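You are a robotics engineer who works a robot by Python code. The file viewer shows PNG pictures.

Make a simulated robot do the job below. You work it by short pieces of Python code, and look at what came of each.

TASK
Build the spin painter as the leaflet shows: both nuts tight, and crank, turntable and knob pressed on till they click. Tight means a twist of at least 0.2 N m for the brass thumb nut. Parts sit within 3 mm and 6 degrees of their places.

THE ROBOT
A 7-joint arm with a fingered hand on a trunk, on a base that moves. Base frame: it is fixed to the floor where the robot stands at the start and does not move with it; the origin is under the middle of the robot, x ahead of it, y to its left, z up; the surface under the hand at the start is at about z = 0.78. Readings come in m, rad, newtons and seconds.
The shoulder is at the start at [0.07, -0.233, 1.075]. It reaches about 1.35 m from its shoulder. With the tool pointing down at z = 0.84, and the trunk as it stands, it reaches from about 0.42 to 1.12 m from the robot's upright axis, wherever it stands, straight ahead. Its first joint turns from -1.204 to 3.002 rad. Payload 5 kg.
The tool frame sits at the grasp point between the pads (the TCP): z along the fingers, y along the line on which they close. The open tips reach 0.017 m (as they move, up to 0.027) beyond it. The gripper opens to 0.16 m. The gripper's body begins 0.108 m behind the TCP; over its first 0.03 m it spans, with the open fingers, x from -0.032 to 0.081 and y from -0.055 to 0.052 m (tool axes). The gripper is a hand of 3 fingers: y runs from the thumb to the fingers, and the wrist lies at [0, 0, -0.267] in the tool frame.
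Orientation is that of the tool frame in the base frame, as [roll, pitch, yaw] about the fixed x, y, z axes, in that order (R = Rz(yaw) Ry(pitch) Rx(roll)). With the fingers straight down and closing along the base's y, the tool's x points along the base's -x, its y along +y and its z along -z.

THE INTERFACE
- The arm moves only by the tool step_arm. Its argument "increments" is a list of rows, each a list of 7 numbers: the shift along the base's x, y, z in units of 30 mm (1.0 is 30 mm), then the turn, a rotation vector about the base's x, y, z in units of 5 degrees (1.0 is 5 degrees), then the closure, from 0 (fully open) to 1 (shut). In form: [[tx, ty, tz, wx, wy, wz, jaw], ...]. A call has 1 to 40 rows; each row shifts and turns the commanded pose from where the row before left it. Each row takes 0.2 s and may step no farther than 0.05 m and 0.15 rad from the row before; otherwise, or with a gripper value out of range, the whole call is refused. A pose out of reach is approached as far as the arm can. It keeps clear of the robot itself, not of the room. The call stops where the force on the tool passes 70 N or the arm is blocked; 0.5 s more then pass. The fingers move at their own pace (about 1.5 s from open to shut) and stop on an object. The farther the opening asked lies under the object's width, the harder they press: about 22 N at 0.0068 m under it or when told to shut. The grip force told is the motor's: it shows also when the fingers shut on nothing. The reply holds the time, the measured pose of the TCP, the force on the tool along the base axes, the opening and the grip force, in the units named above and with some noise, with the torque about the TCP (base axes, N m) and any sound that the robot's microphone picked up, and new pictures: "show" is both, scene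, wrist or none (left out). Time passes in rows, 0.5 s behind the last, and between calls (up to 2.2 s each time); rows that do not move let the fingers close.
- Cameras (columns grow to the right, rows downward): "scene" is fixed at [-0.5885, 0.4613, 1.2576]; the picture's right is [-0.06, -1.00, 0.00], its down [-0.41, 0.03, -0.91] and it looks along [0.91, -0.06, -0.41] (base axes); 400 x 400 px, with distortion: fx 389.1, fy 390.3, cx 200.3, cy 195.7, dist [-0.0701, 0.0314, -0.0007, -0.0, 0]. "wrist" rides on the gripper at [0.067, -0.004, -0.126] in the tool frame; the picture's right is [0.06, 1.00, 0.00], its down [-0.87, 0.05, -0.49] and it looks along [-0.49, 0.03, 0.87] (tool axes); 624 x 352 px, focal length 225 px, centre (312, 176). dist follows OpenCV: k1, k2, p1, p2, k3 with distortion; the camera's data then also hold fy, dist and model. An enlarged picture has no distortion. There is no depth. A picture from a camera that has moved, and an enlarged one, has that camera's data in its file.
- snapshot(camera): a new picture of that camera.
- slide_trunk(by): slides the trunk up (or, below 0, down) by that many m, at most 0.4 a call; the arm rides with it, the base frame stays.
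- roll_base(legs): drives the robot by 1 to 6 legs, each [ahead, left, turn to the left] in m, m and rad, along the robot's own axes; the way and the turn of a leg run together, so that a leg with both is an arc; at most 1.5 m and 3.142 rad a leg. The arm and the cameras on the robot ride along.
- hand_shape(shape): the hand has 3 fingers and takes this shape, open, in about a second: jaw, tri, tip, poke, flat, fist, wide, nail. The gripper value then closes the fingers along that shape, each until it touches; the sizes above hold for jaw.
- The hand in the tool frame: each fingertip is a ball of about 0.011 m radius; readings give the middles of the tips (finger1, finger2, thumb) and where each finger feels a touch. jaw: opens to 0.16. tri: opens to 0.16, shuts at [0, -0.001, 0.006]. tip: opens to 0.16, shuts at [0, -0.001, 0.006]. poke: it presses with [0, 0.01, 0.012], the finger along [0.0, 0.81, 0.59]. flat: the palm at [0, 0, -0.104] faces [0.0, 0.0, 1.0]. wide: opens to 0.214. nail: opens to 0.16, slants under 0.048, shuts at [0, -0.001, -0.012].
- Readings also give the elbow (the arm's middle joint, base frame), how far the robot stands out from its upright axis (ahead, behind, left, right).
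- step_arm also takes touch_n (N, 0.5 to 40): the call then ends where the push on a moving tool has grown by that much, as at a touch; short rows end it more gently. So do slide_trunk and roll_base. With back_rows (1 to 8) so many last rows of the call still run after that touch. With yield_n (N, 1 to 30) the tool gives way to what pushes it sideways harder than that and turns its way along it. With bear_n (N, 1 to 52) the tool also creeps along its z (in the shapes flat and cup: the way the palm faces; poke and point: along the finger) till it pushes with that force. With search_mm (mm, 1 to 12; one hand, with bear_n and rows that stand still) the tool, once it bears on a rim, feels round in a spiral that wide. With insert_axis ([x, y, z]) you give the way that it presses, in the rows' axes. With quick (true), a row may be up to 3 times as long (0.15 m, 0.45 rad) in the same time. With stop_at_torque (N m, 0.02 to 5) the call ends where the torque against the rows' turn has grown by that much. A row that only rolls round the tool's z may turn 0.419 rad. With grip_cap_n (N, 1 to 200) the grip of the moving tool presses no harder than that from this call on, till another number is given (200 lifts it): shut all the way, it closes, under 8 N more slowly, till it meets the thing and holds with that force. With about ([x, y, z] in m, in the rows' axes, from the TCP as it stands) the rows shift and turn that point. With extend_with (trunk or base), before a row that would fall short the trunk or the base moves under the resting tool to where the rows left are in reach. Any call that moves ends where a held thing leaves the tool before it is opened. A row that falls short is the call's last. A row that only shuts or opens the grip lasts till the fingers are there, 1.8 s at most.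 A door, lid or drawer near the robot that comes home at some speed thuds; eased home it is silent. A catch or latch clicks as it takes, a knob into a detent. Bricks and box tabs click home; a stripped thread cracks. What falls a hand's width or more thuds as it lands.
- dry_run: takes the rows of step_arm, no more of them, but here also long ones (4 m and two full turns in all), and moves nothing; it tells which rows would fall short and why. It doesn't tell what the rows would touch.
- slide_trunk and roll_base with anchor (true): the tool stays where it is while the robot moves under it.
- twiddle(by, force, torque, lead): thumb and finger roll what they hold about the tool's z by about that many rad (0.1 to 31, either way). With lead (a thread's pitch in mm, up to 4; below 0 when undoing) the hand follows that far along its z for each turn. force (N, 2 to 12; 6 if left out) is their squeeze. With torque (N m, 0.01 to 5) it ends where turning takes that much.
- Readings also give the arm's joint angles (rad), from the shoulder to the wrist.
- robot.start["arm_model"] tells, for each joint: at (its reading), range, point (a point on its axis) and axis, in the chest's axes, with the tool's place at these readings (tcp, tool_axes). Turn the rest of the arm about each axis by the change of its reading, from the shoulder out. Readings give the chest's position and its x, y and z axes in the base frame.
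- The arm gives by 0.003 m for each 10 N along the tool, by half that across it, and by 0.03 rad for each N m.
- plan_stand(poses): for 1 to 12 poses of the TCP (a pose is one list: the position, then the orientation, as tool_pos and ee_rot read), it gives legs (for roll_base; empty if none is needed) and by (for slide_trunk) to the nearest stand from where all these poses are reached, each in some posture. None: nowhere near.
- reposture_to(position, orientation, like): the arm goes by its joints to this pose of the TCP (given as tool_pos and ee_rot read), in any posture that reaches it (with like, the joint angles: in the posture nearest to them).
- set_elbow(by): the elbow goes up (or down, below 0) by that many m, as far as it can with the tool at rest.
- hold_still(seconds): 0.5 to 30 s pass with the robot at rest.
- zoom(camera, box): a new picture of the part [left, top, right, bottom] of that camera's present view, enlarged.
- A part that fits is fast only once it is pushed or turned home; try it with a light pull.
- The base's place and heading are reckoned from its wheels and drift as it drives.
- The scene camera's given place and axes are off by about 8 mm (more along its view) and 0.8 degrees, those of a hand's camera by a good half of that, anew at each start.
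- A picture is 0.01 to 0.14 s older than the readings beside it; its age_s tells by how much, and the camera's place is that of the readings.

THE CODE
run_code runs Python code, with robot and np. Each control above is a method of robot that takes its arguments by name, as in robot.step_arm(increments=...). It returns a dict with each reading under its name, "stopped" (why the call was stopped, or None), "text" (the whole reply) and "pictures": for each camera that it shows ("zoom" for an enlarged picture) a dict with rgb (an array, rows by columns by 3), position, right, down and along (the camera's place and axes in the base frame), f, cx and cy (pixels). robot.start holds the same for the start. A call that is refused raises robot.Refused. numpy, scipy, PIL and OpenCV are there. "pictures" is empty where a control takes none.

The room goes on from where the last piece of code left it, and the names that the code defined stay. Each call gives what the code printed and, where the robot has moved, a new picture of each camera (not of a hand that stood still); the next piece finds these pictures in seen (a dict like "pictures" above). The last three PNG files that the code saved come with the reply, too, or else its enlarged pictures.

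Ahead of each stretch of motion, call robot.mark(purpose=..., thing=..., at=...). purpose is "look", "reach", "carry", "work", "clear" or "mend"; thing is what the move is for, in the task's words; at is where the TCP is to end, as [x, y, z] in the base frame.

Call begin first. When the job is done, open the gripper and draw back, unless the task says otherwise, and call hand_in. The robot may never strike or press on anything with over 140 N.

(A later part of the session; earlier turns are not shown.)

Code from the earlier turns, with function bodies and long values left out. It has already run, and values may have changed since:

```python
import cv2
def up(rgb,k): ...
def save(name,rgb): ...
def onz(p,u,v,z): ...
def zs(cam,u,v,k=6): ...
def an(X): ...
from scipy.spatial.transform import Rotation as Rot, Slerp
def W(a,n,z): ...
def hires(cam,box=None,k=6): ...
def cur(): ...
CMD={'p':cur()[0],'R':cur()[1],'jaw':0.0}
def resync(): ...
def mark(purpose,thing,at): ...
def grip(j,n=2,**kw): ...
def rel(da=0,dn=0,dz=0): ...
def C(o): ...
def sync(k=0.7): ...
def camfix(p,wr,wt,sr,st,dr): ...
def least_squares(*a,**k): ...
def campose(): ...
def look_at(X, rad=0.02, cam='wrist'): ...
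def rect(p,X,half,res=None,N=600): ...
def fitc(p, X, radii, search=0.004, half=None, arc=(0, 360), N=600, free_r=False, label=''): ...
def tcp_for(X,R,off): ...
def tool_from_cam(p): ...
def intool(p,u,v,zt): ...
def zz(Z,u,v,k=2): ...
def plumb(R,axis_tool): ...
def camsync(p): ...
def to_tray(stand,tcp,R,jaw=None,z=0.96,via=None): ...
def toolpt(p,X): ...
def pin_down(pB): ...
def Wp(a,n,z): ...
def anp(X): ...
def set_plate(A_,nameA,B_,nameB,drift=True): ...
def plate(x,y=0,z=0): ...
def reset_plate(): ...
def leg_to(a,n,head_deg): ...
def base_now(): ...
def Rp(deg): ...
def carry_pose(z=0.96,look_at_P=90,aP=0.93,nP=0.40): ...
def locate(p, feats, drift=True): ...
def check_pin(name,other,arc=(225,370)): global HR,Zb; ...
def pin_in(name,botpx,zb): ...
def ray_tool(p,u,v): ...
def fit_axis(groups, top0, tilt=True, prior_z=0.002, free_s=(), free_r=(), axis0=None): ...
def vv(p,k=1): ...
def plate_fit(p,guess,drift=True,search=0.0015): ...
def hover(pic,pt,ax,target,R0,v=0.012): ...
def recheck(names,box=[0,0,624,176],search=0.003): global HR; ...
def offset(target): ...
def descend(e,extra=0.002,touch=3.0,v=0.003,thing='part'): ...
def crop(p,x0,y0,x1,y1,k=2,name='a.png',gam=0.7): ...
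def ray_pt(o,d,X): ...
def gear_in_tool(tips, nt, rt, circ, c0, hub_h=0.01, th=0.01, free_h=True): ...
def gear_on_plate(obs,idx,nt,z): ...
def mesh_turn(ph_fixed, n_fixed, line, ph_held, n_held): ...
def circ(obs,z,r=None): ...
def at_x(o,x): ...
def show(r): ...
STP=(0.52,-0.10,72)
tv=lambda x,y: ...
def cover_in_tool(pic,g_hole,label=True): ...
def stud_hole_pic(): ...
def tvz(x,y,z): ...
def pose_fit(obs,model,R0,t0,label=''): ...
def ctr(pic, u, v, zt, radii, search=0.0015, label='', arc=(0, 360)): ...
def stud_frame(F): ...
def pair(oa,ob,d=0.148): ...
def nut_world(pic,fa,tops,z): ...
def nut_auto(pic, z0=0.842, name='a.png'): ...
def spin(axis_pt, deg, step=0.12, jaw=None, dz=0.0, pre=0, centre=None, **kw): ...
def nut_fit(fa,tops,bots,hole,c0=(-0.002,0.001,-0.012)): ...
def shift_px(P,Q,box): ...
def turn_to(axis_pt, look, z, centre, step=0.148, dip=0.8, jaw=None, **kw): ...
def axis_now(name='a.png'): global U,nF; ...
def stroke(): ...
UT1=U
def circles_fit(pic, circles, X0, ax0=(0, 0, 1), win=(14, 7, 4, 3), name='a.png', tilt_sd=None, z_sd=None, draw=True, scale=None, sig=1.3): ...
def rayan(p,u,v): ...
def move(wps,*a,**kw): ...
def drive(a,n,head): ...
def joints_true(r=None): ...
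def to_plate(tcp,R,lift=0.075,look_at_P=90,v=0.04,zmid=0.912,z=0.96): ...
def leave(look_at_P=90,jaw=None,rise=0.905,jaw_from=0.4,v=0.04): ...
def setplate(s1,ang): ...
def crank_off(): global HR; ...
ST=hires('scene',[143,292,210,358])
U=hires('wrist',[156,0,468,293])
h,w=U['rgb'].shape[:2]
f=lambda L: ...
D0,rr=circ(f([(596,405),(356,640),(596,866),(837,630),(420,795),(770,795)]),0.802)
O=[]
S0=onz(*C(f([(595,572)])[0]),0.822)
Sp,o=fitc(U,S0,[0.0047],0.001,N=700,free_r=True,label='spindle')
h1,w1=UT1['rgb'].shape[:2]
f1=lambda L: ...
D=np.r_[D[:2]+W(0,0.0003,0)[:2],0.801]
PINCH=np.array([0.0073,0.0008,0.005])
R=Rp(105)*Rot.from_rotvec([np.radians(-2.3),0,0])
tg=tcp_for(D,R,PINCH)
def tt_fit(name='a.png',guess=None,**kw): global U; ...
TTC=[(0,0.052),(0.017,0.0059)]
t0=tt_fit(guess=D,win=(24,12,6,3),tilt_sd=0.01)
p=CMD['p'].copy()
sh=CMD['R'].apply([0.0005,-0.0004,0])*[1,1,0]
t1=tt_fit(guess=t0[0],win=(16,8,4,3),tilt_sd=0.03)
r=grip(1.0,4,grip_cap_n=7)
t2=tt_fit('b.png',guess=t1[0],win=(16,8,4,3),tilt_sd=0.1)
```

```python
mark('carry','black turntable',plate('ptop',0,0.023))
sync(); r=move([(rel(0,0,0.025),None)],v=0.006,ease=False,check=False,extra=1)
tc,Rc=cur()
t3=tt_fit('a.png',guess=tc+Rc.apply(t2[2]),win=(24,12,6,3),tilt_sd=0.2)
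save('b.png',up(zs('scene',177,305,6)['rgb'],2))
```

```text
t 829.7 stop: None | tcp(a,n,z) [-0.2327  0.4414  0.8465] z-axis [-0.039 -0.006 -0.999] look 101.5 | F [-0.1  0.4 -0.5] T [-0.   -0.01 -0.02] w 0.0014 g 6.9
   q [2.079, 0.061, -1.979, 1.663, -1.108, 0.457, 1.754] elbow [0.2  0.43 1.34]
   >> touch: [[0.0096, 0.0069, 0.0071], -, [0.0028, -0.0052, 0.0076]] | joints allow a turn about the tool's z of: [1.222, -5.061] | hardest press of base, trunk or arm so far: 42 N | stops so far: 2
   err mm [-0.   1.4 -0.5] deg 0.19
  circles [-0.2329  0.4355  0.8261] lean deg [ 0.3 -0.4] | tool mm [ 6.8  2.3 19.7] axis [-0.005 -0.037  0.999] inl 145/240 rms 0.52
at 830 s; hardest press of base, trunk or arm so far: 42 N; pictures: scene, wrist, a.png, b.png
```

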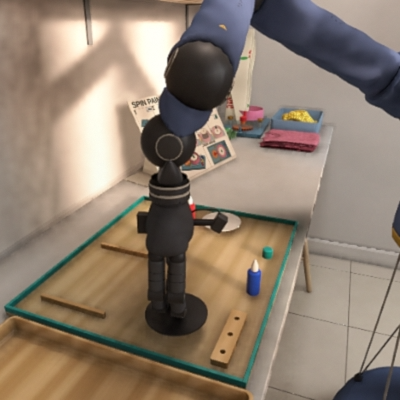

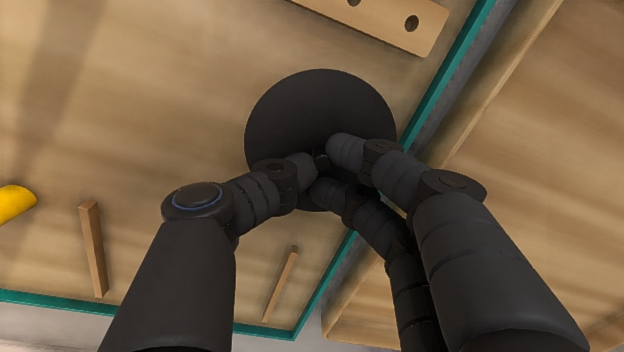

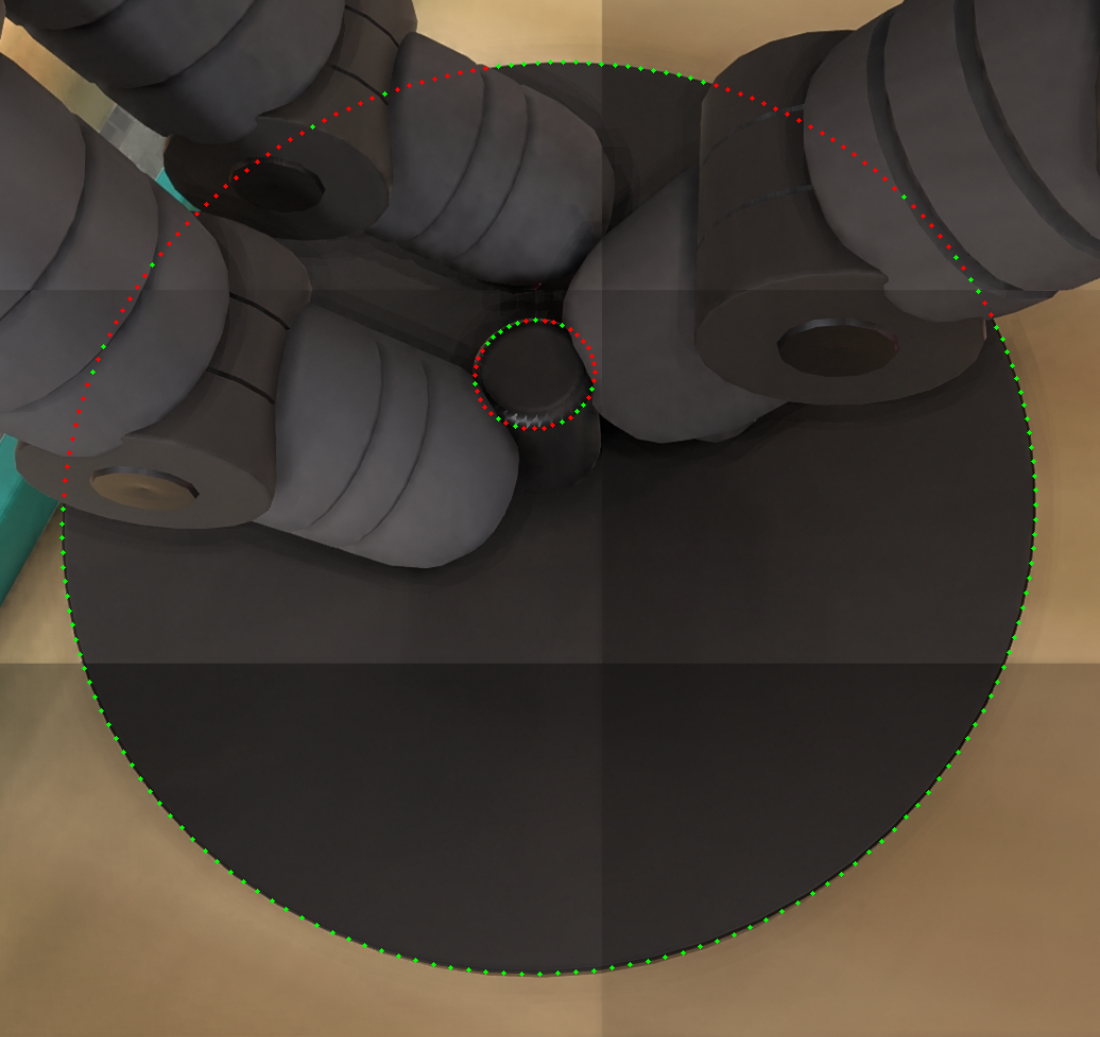

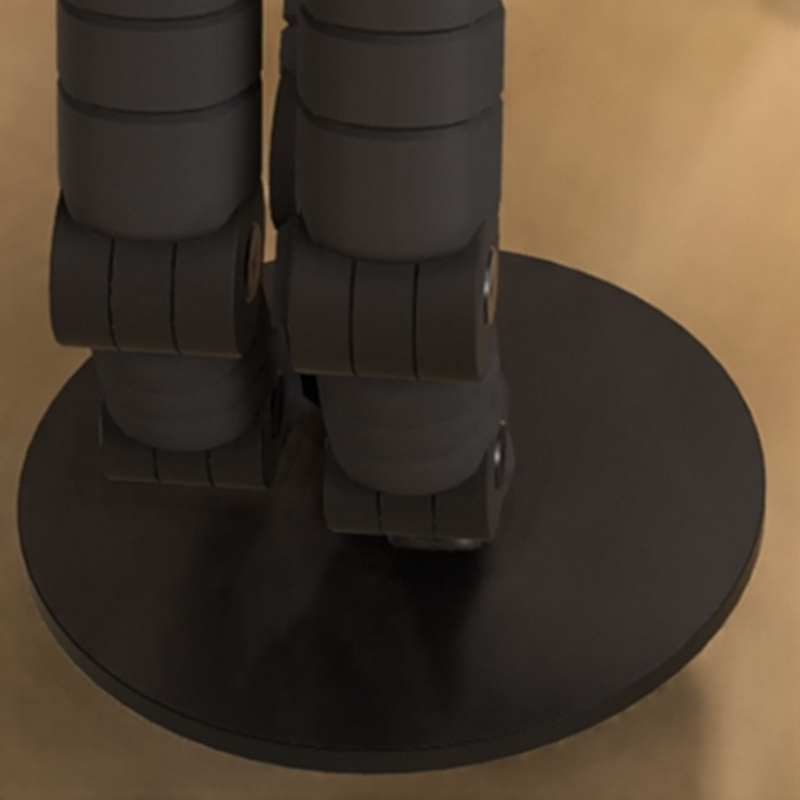

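```python
tt_ax=t3[3]; tt_pt=t3[2]+0.013*tt_ax
reset_plate(); R=plumb(Rp(55),tt_ax)
fin=tcp_for(plate('ptop',0,0.028),R,tt_pt); tg=fin+R.apply([0.108,0,0])*[1,1,0]; print(anp(tg),anp(fin))
sync(); cp,cR=carry_pose(0.955,62); cR=plumb(cR,tt_ax)
r=move([(rel(0.01,0,0.075),None),(cp,cR)],blend=0.08,v=0.03)
drive(*STP)
p=CMD['p'].copy()
r=move([(np.r_[(p*0.35+tg*0.65)[:2],0.92],R),(tg,R)],blend=0.06,v=0.03,extra=1)
print(joints_true()[4])
U1=hires('wrist',[104,0,520,352])
save('b.png',(255*(cv2.resize(U1['rgb'][::-1,::-1],(1400,1185),interpolation=cv2.INTER_AREA)/255.)**0.75).astype(np.uint8))
tc,Rc=tool_from_cam(U1)
t4=circles_fit(U1,TTC,tc+Rc.apply(t3[2]),win=(24,12,6,3),tilt_sd=0.2)
```

```text
[1.1342 0.5594 0.915 ] [1.1962 0.6479 0.915 ]
t 833.6 stop: None | tcp(a,n,z) [0.1522 0.4197 0.9532] z-axis [-0.037 -0.01  -0.999] look 98.8 | F [ 0.  -0.3 -1. ] T [-0.02  0.    0.02] w 0.0014 g 7.0
   q [2.381, 0.733, -2.019, 2.257, -1.257, 0.525, 1.663] elbow [0.59 0.37 1.39]
   >> touch: [[0.0097, 0.0074, 0.0073], -, [0.0039, -0.005, 0.0055]] | joints allow a turn about the tool's z of: [1.222, -4.712] | hardest press of base, trunk or arm so far: 42 N | stops so far: 2
   err mm [-0.1  0.6 -1.8] deg 0.29
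t 836.6 stop: None | tcp(a,n,z) [0.9079 0.3376 0.9541] z-axis [-0.032  0.016 -0.999] look 57.2 | F [-0.2  0.1  0.1] T [0.06 0.04 0.01] w 0.0014 g 7.2
   q [2.381, 0.731, -2.019, 2.255, -1.258, 0.525, 1.662] elbow [1.21 0.01 1.39]
   >> touch: [[0.0094, 0.007, 0.0066], -, [0.004, -0.0042, 0.0069]] | hardest press of base, trunk or arm so far: 42 N | stops so far: 2
   base [ 0.5175 -0.1213] 67.6
t 840.0 stop: None | tcp(a,n,z) [1.178  0.4978 0.9137] z-axis [-0.033  0.024 -0.999] look 51.3 | F [ 0.2 -0.7 -0.3] T [-0.04 -0.02 -0.03] w 0.0014 g 6.7
   q [2.251, 0.716, -2.269, 1.604, -1.304, 0.501, 1.072] elbow [1.22 0.05 1.34]
   >> touch: [[0.01, 0.0067, 0.0067], -, [0.0041, -0.0043, 0.0061]] | joints allow a turn about the tool's z of: [1.92, -4.014] | hardest press of base, trunk or arm so far: 42 N | stops so far: 2
   err mm [ 0.3  1.2 -1.3] deg 0.44
[1.1041 0.5296 1.2673]
  circles [1.1709 0.4949 0.894 ] lean deg [-0.2  0.2] | tool mm [ 6.5  2.4 19.6] axis [-0.002 -0.043  0.999] inl 135/240 rms 0.51
at 840 s; hardest press of base, trunk or arm so far: 42 N; pictures: scene, wrist, b.png, a.png
```

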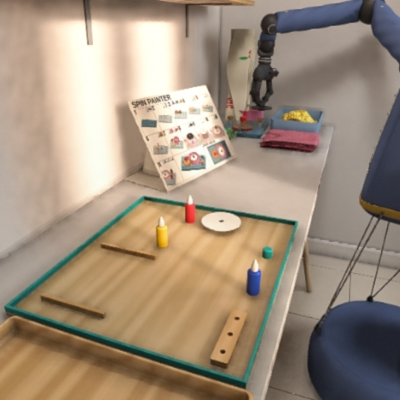

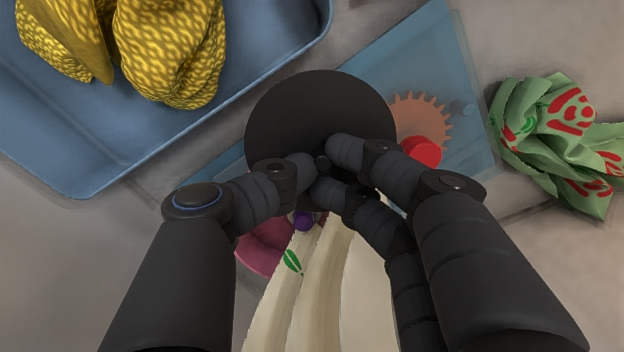

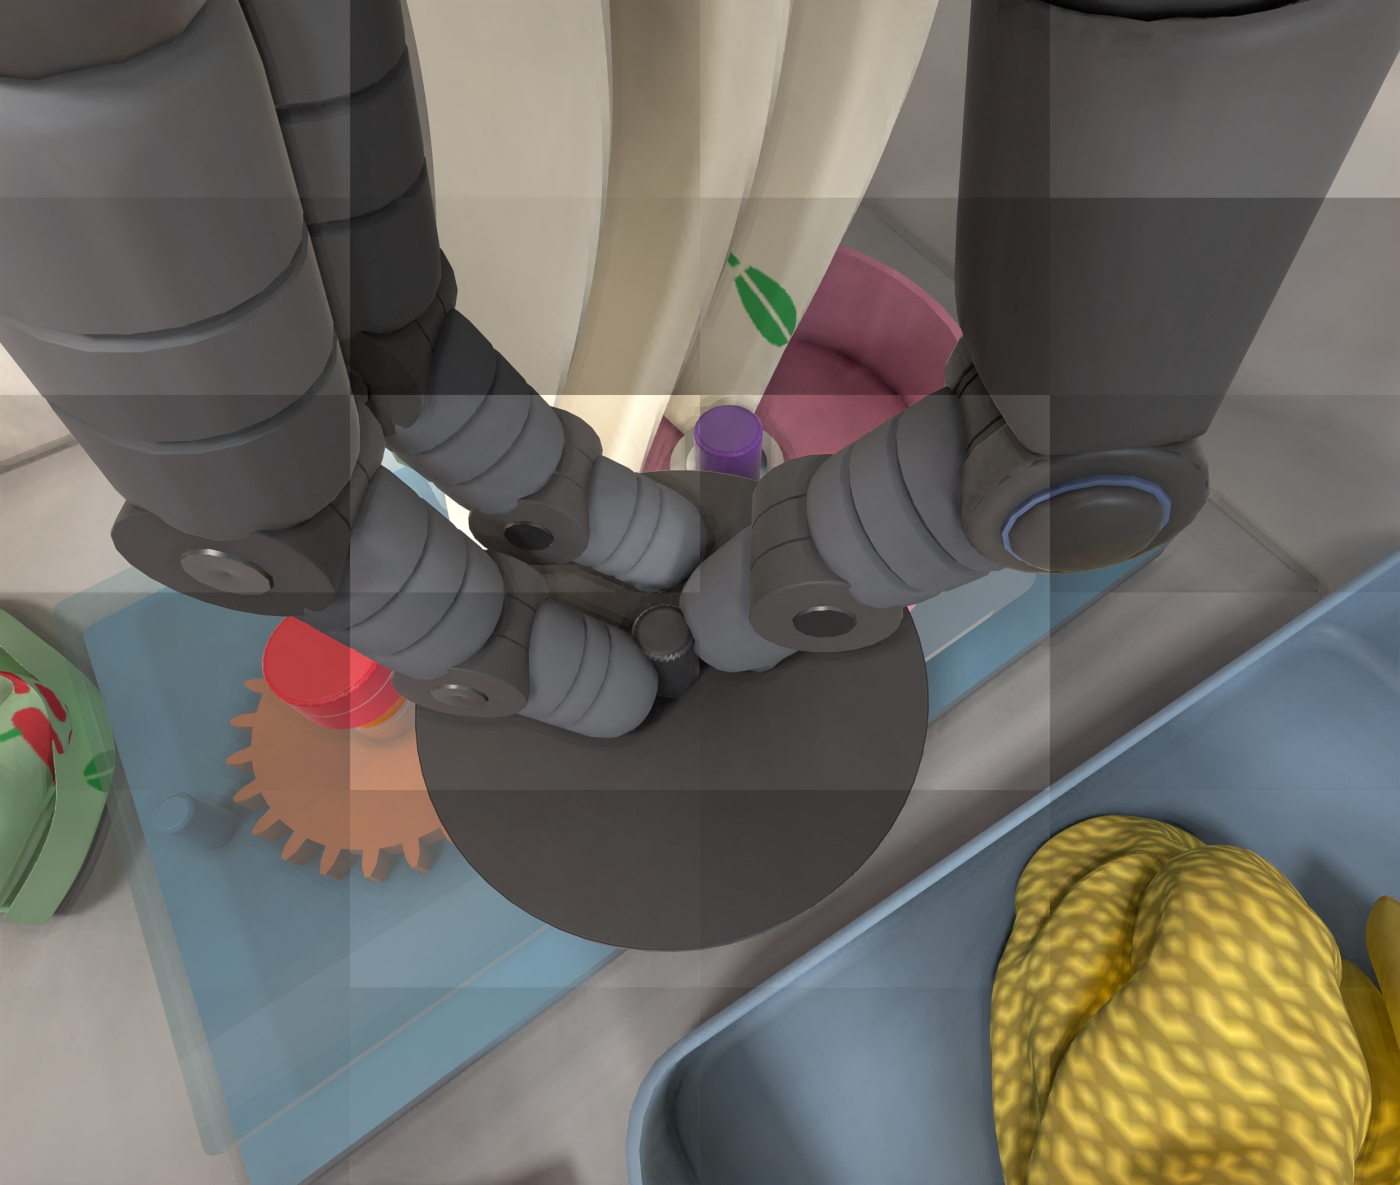

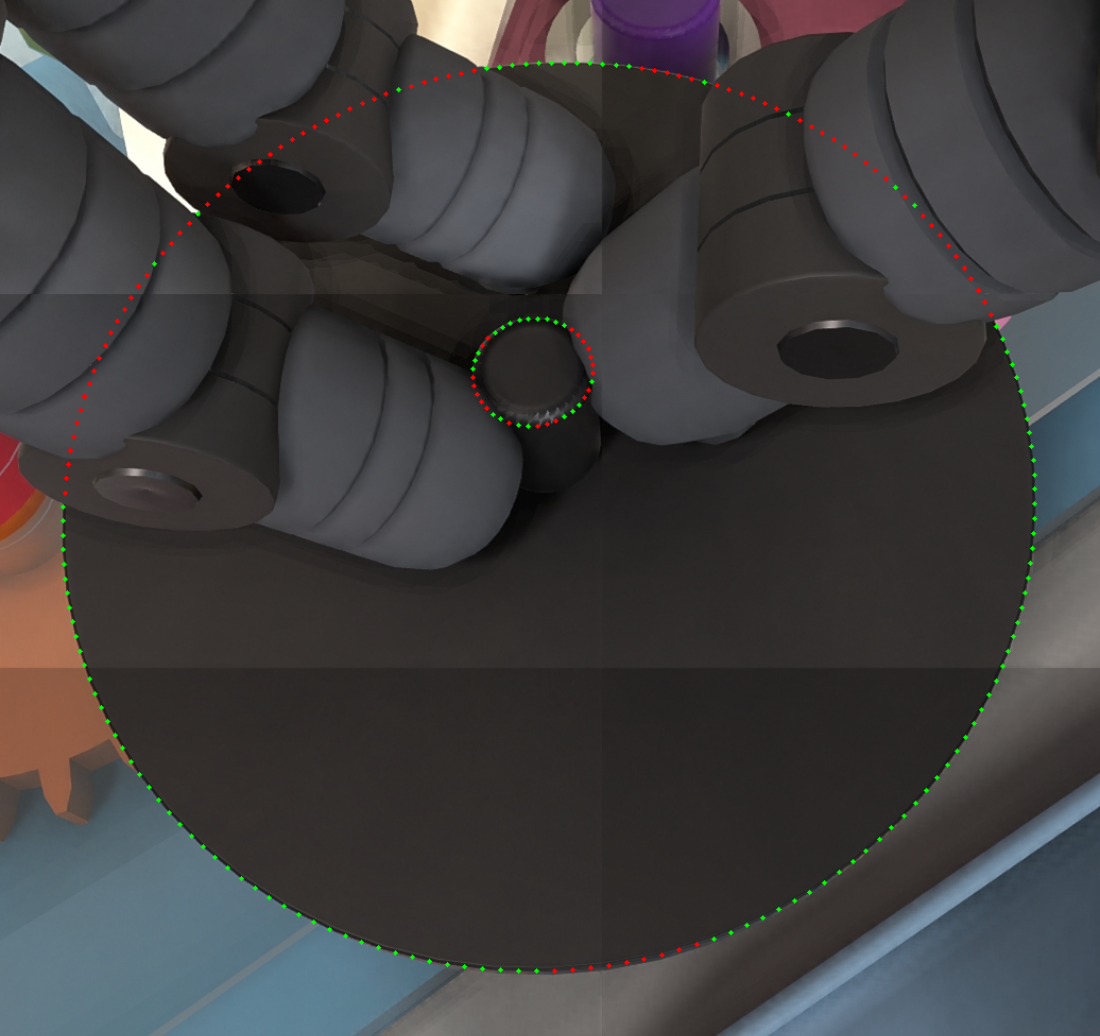

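```python
h,w=U1['rgb'].shape[:2]; f=lambda L:[(U1,w-1-u*w/1400,h-1-v*h/1185) for u,v in L]
O=[]
P0=onz(*C(f([(728,427)])[0]),0.8542)
PT,o=fitc(U1,P0,[0.0097],0.0012,N=460,label='ptop');O.append(o)
RM,o=fitc(U1,np.r_[PT[:2],0.872],[0.0745,0.0716],0.004,N=460,arc=(-12,22),label='rim');O.append(o)
G0,rr=circ(f([(253,735),(252,775),(275,812),(315,838),(355,849),(393,849),(432,838)]),0.8102,0.0435)
G3,o=fitc(U1,G0,[0.0435],0.002,N=460,arc=(140,270),label='root');O.append(o)
save('a.png',np.hstack(O)); d=an(PT-G3); print(d,np.hypot(*d[:2]),np.degrees(np.arctan2(d[1],d[0])))
fm=crop(U1,1120,680,1480,900,4,'b.png')
```

```text
fit ptop [1.2404 0.5691 0.8542] off mm [ 0.  -0.2] score 0.56 r x1.000
  fit rim [1.2403 0.5683 0.872 ] off mm [-0.  -0.9] score 0.48 r x1.000
  fit root [1.1068 0.5703 0.8102] off mm [-0.3  0.9] score 0.51 r x1.000
[ 0.1336 -0.0012  0.044 ] 0.13357943121381777 -0.5019434554006629
at 840 s; hardest press of base, trunk or arm so far: 42 N; pictures: a.png, b.png
```

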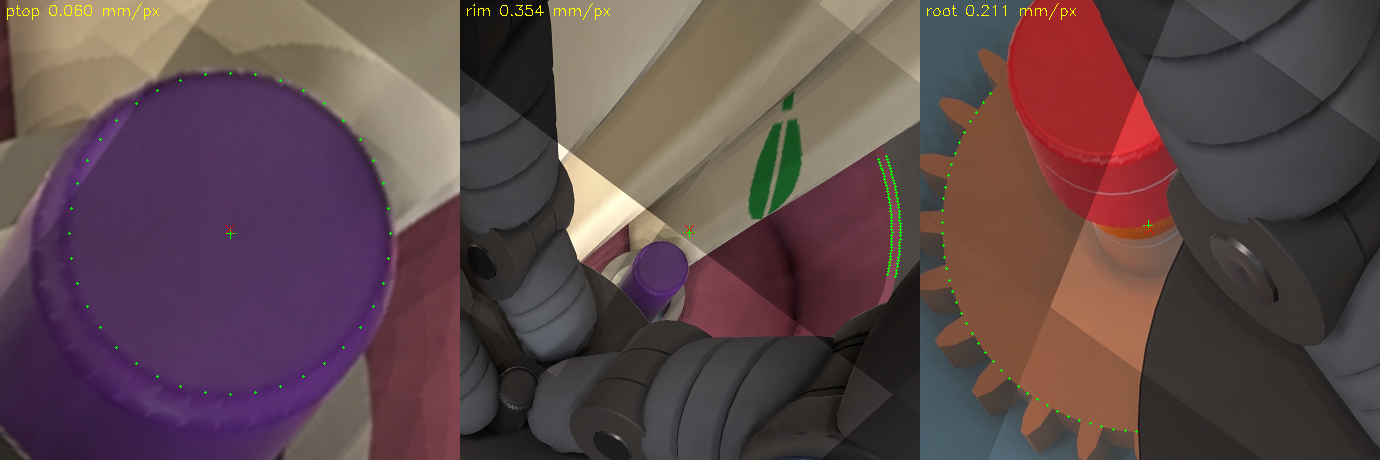

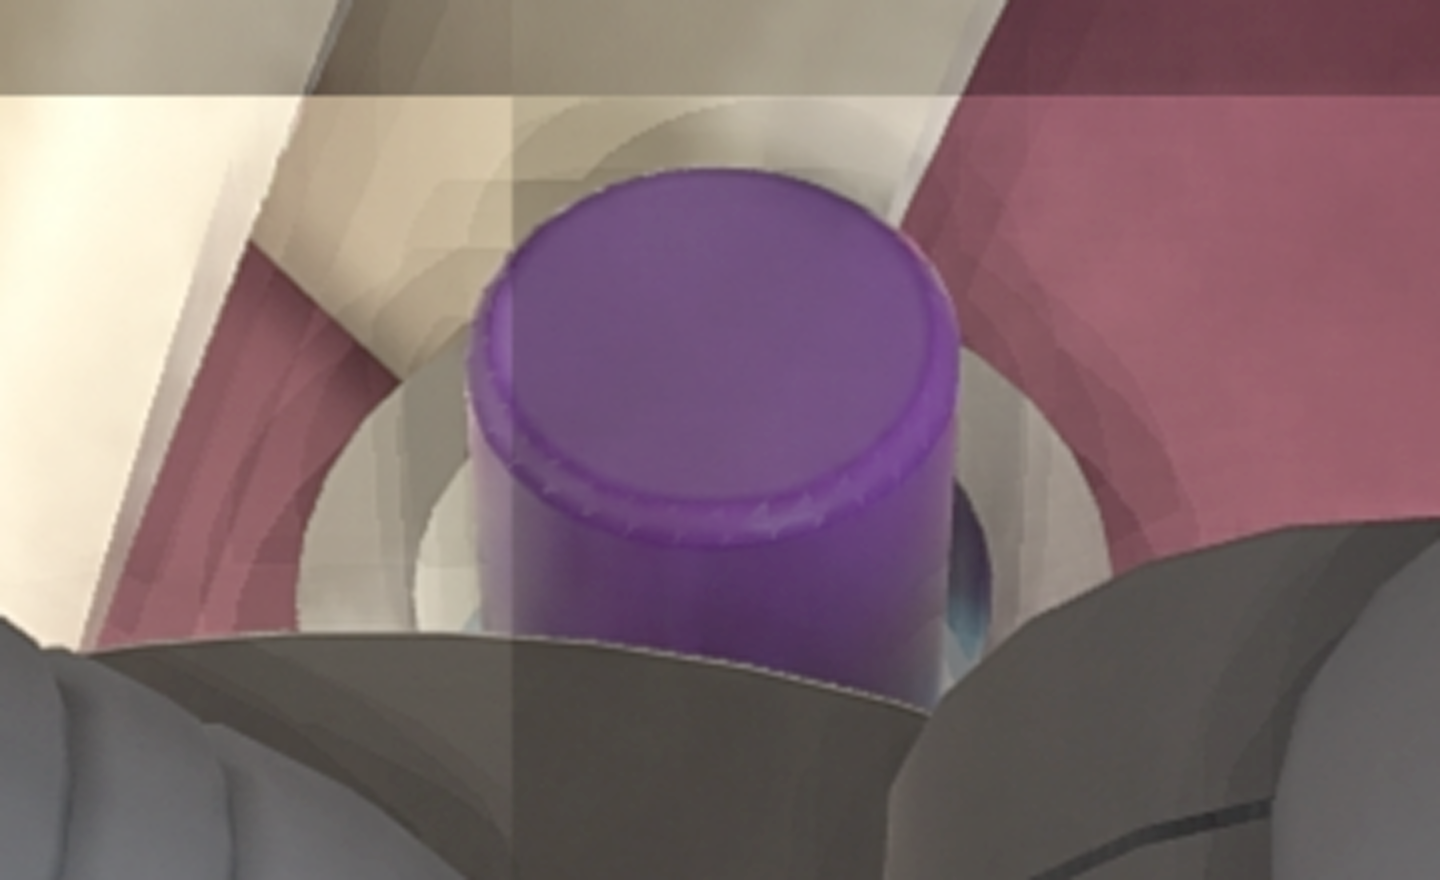

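```python
CO,_=circ(fm([(400,380),(340,445),(305,530),(298,610),(965,348),(1050,425),(1095,500),(1112,575)]),0.838,0.0186)
CI,_=circ(fm([(465,458),(425,520),(414,600),(957,480),(985,540),(991,610)]),0.838,0.0133)
PO,_=circ(fm([(468,360),(510,462),(610,531),(720,548),(830,526),(920,457),(959,350)]),0.853,0.011)
print(an(CO),an(CI),an(PO),an(PT))
dHub=(PO+PT)/2-(CO+CI)/2; dHub[2]=0; print('hub - collar',an(dHub)*1000)
setplate(np.r_[(G3+W(0.0005,0,0))[:2],0.8002],-0.3)
HUB=np.r_[((PO+PT)/2)[:2],0.8545]
tt_ax=t4[3]; tt_pt=t4[2]+0.013*tt_ax
CMD['p'],CMD['R']=tool_from_cam(U1); R=plumb(Rp(58),tt_ax)
tg=tcp_for(HUB+[0,0,0.005],R,tt_pt); top=np.r_[tg[:2],0.914]
r=move([(top,R),(tg,R)],v=0.02,blend=0.012,extra=1)
HR=hires('wrist',[104,0,520,293])
tc,Rc=tool_from_cam(HR)
t5=circles_fit(HR,TTC,tc+Rc.apply(t4[2]),win=(12,6,3),tilt_sd=0.2)
b5=circles_fit(HR,[(0,0.0745),(0,0.0717)],np.r_[HUB[:2],0.872],win=(30,14,7,4,3),tilt_sd=0.002,name='b.png')
```

```text
[1.2397 0.5694 0.838 ] [1.2395 0.5691 0.838 ] [1.24   0.5689 0.853 ] [1.2404 0.5691 0.8542]
hub - collar [ 0.5967 -0.2056  0.    ]
t 842.1 stop: None | tcp(a,n,z) [1.2465 0.5732 0.8938] z-axis [-0.038  0.02  -0.999] look 53.6 | F [-0.1  0.2  0.2] T [ 0.01  0.02 -0.01] w 0.0004 g 6.3
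   q [2.145, 0.595, -2.328, 1.281, -1.281, 0.588, 0.84] elbow [1.19 0.13 1.32]
   >> touch: [[0.0103, 0.0065, 0.0069], -, [0.0042, -0.0049, 0.0055]] | joints allow a turn about the tool's z of: [2.094, -3.84] | hardest press of base, trunk or arm so far: 42 N | stops so far: 2
   err mm [-0.1  0.9  1.8] deg 0.31
  circles [1.2418 0.5687 0.8719] lean deg [ 2.  -0.1] | tool mm [ 6.6  1.8 19.7] axis [ 0.016 -0.014  1.   ] inl 110/240 rms 0.60
  circles [1.2404 0.5673 0.8718] lean deg [-0. -0.] | tool mm [ 8.6  2.1 19.7] axis [-0.004 -0.043  0.999] inl 119/400 rms 0.68
at 842 s; hardest press of base, trunk or arm so far: 42 N; pictures: scene, wrist, a.png, b.png
```

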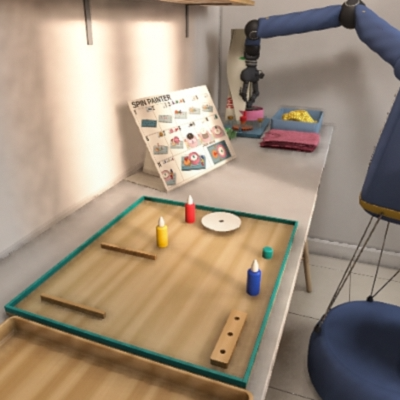

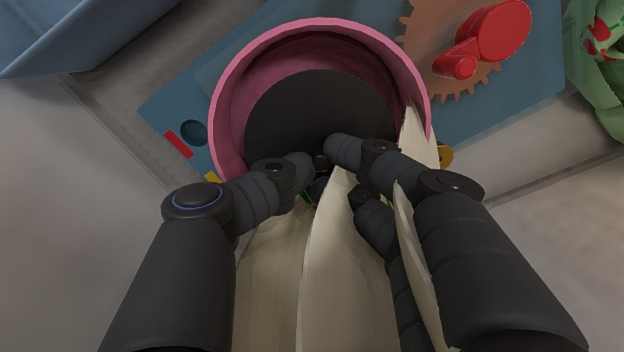

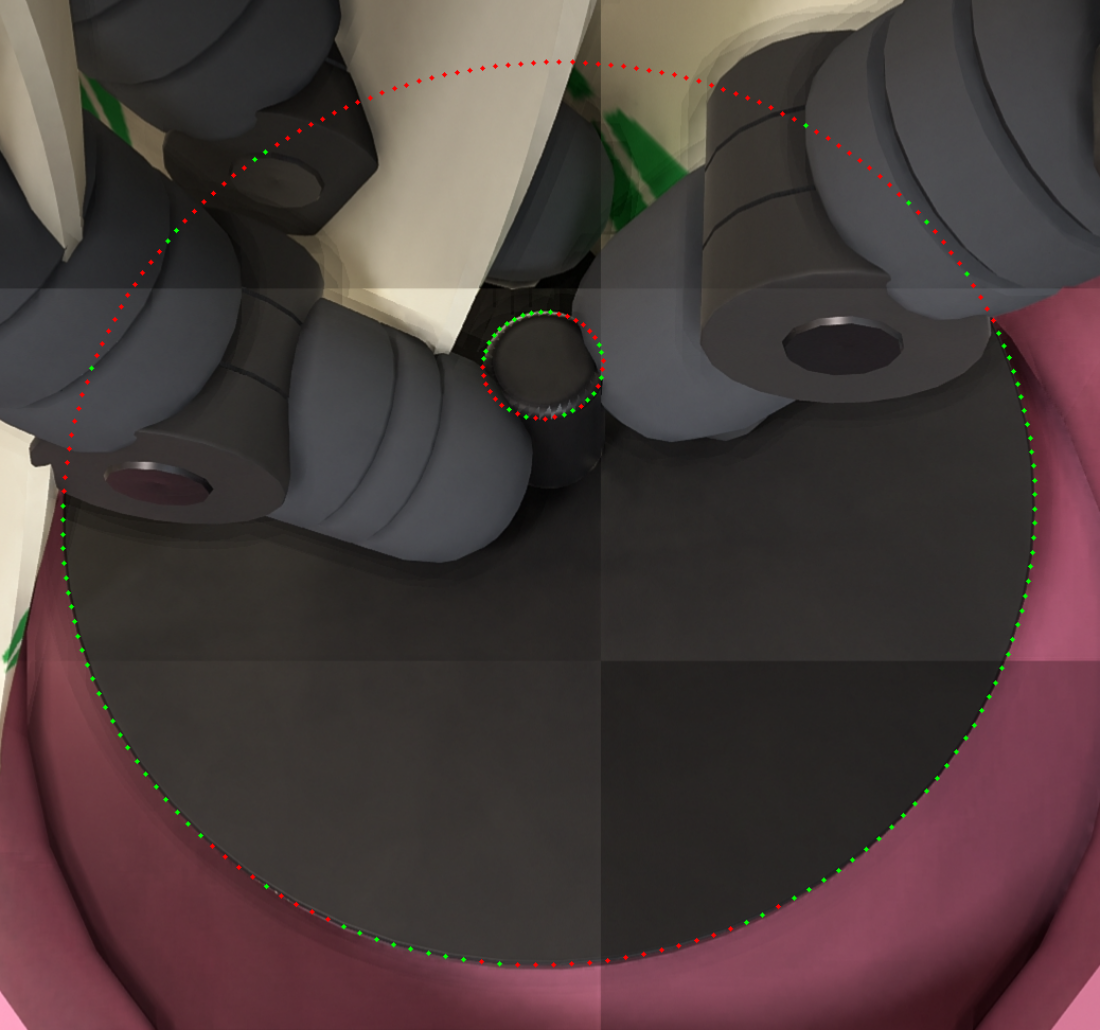

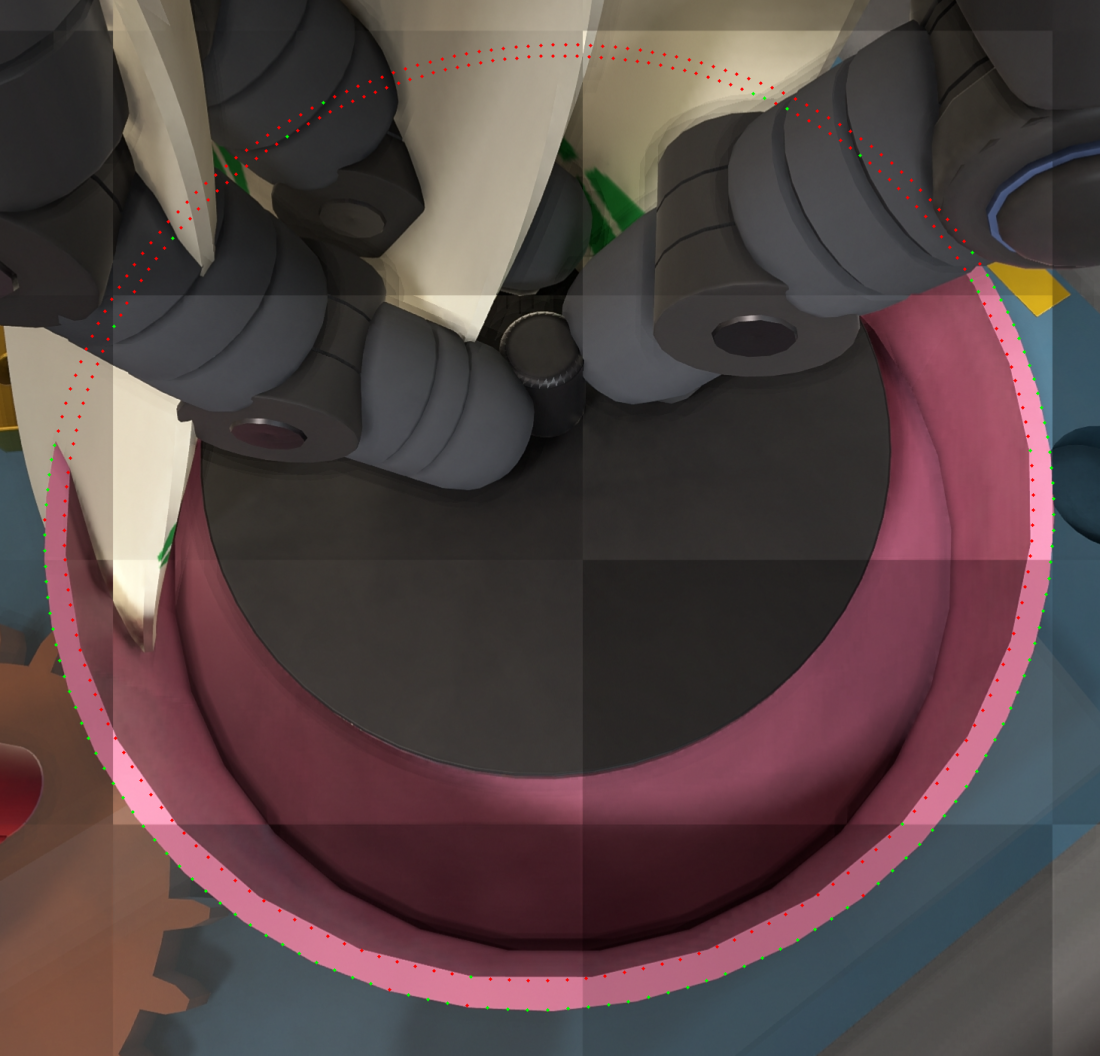

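```python
HR2=hires('wrist',[312,0,624,176]); O=[]
G4,o=fitc(HR2,G3,[0.0435],0.004,N=700,arc=(-110,10),label='root');O.append(o)
CK2,o=fitc(HR2,np.r_[G3[:2],0.856],[0.015],0.004,N=700,label='crank');O.append(o)
save('a.png',np.hstack(O))
CK1,o1=fitc(U1,np.r_[G3[:2],0.856],[0.0155],0.003,N=700,arc=(140,280),label='crank U1')
RD,o2=fitc(HR,plate('red'),[0.0138],0.005,N=700,label='red')
save('b.png',np.hstack([o1,o2]))
print('hub by gear',an(G4+HUB-G3),' hub by red',an(RD+plate('ptop')-plate('red')+dHub),'bowl',an(b5[0]))
```

```text
fit root [1.1088 0.5704 0.8102] off mm [2. 0.] score 0.24 r x1.000
  fit crank [1.1086 0.57   0.856 ] off mm [ 1.8 -0.3] score 0.59 r x1.000
  fit crank U1 [1.1059 0.5695 0.856 ] off mm [-0.9 -0.8] score 0.72 r x1.000
  fit red [1.3454 0.5134 0.7997] off mm [ 0.9 -0.7] score 0.82 r x1.000
hub by gear [1.2422 0.5691 0.8545]  hub by red [1.2408 0.5688 0.8542] bowl [1.2404 0.5673 0.8718]
at 842 s; hardest press of base, trunk or arm so far: 42 N; pictures: a.png, b.png
```

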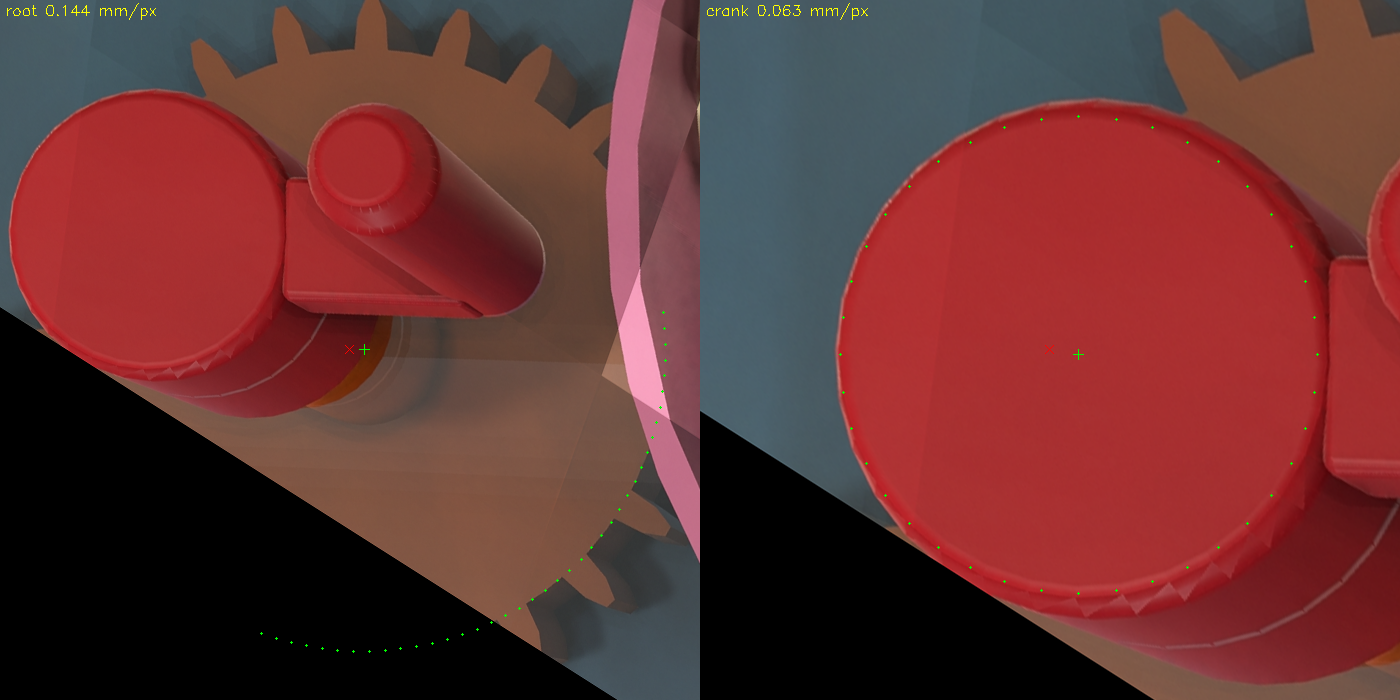

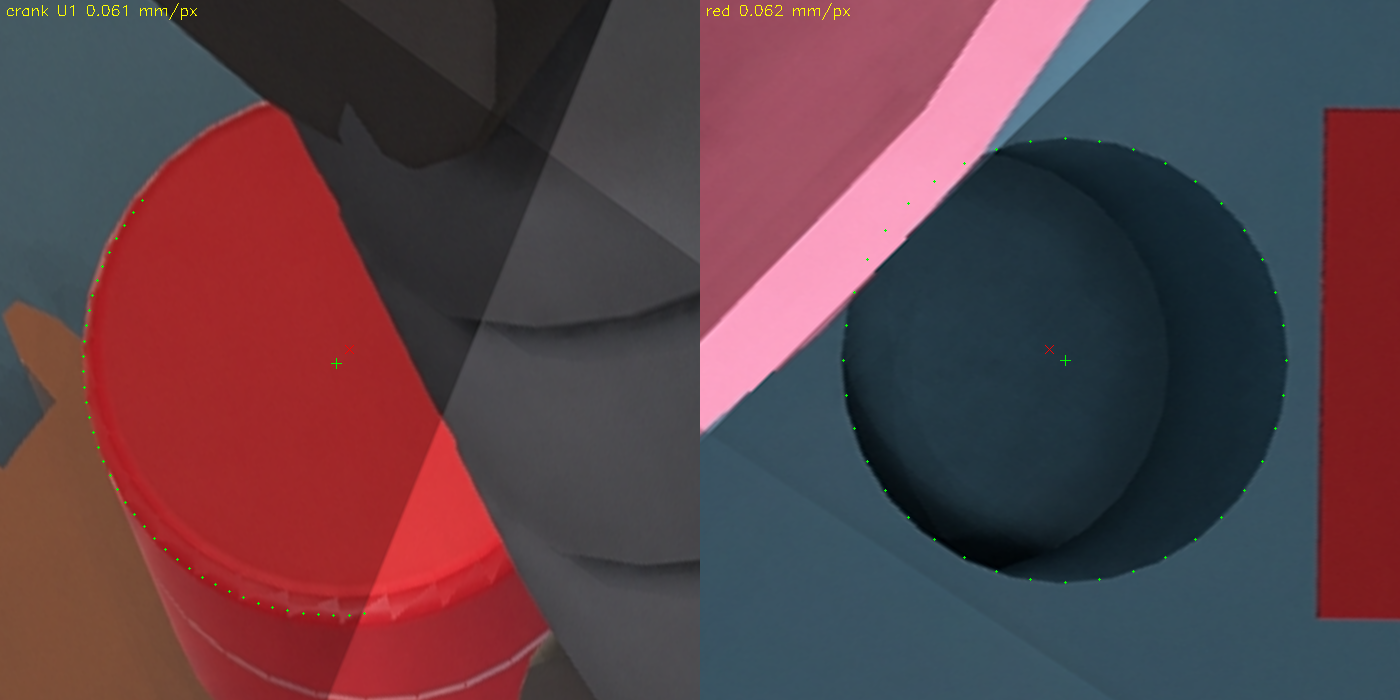

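```python
tt_ax=t5[3]; tt_pt=t5[2]+0.013*tt_ax; HUB2=W(1.2411,0.5686,0.8545)
CMD['p'],CMD['R']=tool_from_cam(HR); R=plumb(CMD['R'],tt_ax); z0=CMD['p'][2]
mark('work','black turntable',tcp_for(HUB2-[0,0,0.01],R,tt_pt))
r=move([(tcp_for(HUB2+[0,0,0.002],R,tt_pt),R),(tcp_for(HUB2-[0,0,0.011],R,tt_pt),R)],v=0.002,w=0.02,blend=0,ease=False,touch_n=2.5,check=False)
def tt_state(name='a.png'):
    global HR,t5,b5
    HR=hires('wrist',[104,0,520,293]); tc,Rc=tool_from_cam(HR)
    t5=circles_fit(HR,TTC,tc+Rc.apply(t5[2]),win=(20,12,6,3),tilt_sd=0.2,name=name)
    b5=circles_fit(HR,[(0,0.0745)],b5[0],win=(30,14,7,4,3),tilt_sd=0.002,draw=False)
    print('  socket - bowl centre mm',(an(t5[0]-0.013*t5[1]-b5[0])*1000).round(1))
tt_state()
save('b.png',up(zs('scene',250,110,6)['rgb'],2))
```

```text
t 844.8 stop: stopped in row 9: the force on the tool changed by as much as was asked; the commanded pose now lies on the row's line, as far along as the tool got | tcp(a,n,z) [1.2465 0.5721 0.8802] z-axis [-0.004  0.023 -1.   ] look 53.7 | F [-0.2 -0.7  0.3] T [-0.01  0.02 -0.01] w 0.0016 g 6.9
   q [2.136, 0.6, -2.325, 1.311, -1.269, 0.538, 0.867] elbow [1.19 0.13 1.31]
   >> touch: [[0.011, 0.0061, 0.0069], -, [0.0044, -0.0037, 0.0049]] | joints allow a turn about the tool's z of: [2.094, -3.84] | hardest press of base, trunk or arm so far: 42 N | stops so far: 2 | stopped in row 9: the force on the tool changed by as much as was asked; the commanded pose now lies on the row's line, as far along as the tool got
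   err mm [-0.1 -0.3  3.9] deg 0.14
  circles [1.2417 0.5685 0.8592] lean deg [0.3 0.3] | tool mm [ 6.5  2.1 19.4] axis [ 0.022 -0.015  1.   ] inl 112/240 rms 0.60
  circles [1.24   0.5673 0.8727] lean deg [-0. -0.] | tool mm [8.3 3.  5.9] axis [ 0.015 -0.016  1.   ] inl 108/200 rms 0.69
  socket - bowl centre mm [  1.7   1.1 -26.5]
at 845 s; hardest press of base, trunk or arm so far: 42 N; pictures: scene, wrist, a.png, b.png
```

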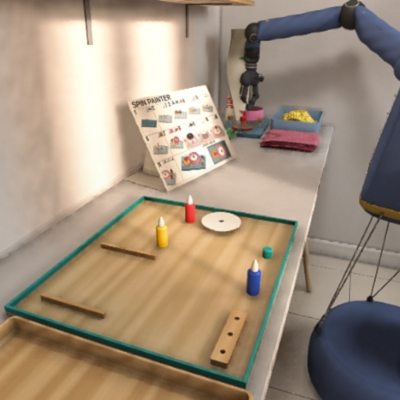

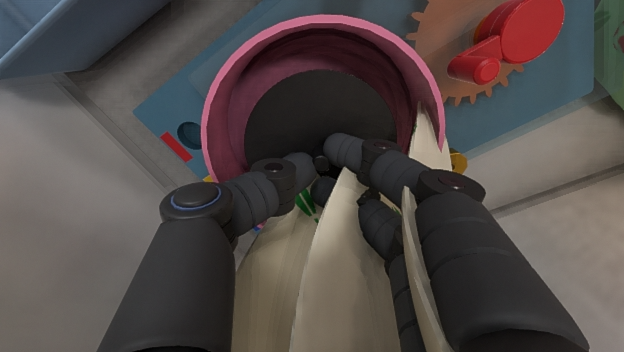

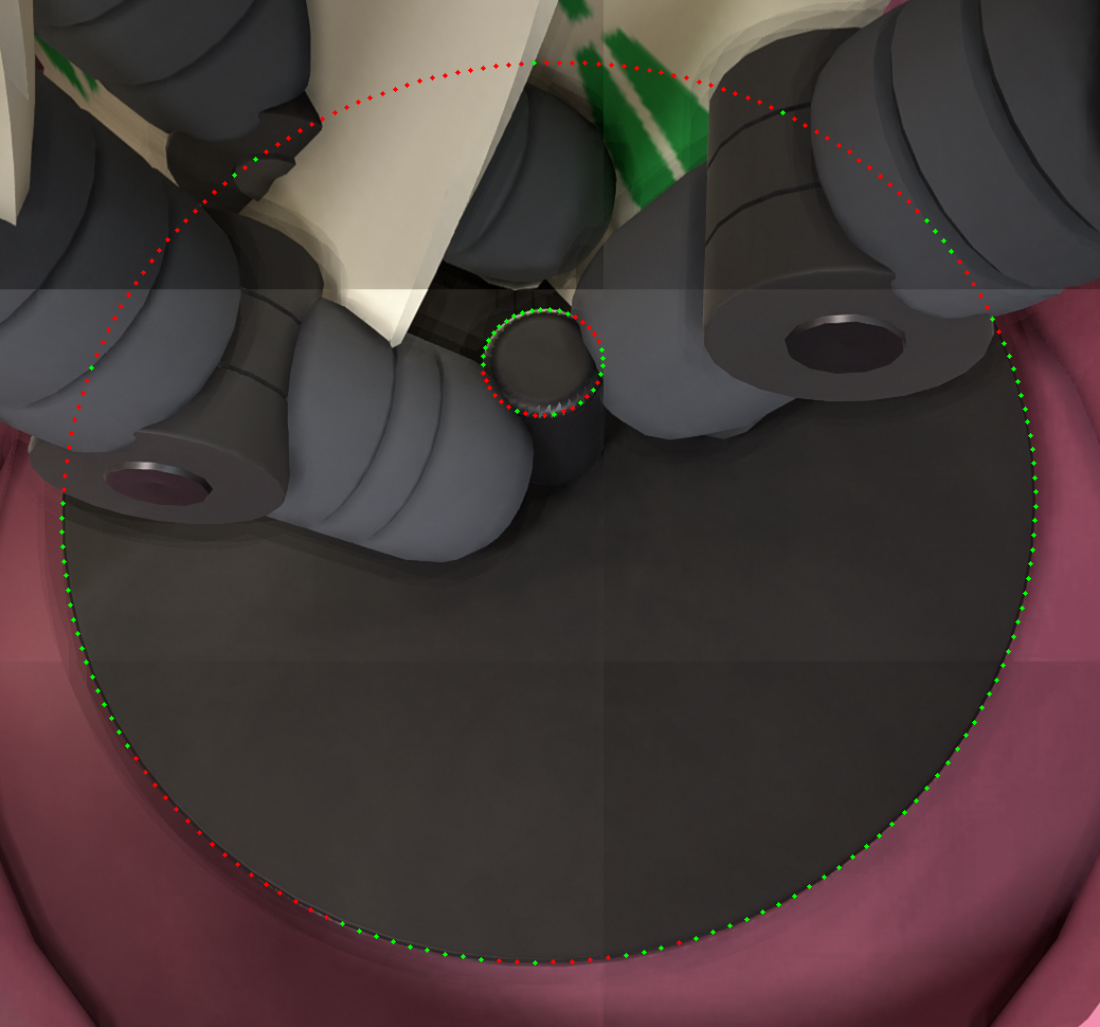

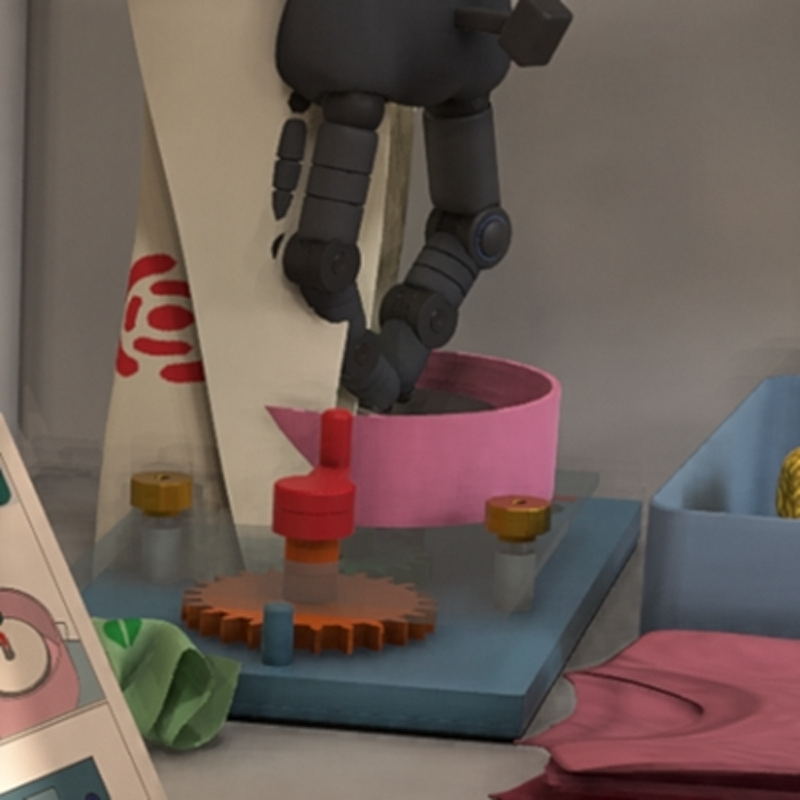

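```python
z0=cur()[0][2]
r=show(robot.step_arm(increments=[[0,0,0,0,0,0,1.0]]*8,bear_n=14,insert_axis=[0,0,-1])); resync()
print('down',(z0-cur()[0][2])*1000); tt_state()
```

```text
t 846.5 stop: None | tcp(a,n,z) [1.2457 0.5719 0.8768] z-axis [-0.005  0.021 -1.   ] look 53.6 | F [ 0.5 -0.1 14.6] T [-0.17  0.08 -0.03] w 0.0032 g 7.1
   q [2.129, 0.599, -2.323, 1.302, -1.269, 0.539, 0.866] elbow [1.19 0.13 1.31]
   >> mean force: [-0.19, 0.0, 12.07] | touch: [[0.0145, 0.0073, 0.0124], -, [0.0047, -0.0086, 0.0111]] | joints allow a turn about the tool's z of: [2.094, -3.84] | heard: snap | hardest press of base, trunk or arm so far: 42 N | stops so far: 2
down 3.3999999999999586
  circles [1.2401 0.5698 0.8577] lean deg [0.3 0.9] | tool mm [ 6.5  2.4 18.9] axis [ 0.029 -0.021  0.999] inl 112/240 rms 0.63
  circles [1.2389 0.5684 0.8725] lean deg [-0. -0.] | tool mm [8.2 2.7 4.1] axis [ 0.012 -0.016  1.   ] inl 107/200 rms 0.68
  socket - bowl centre mm [  1.1   1.2 -27.8]
at 847 s; hardest press of base, trunk or arm so far: 42 N; pictures: scene, wrist, a.png
```

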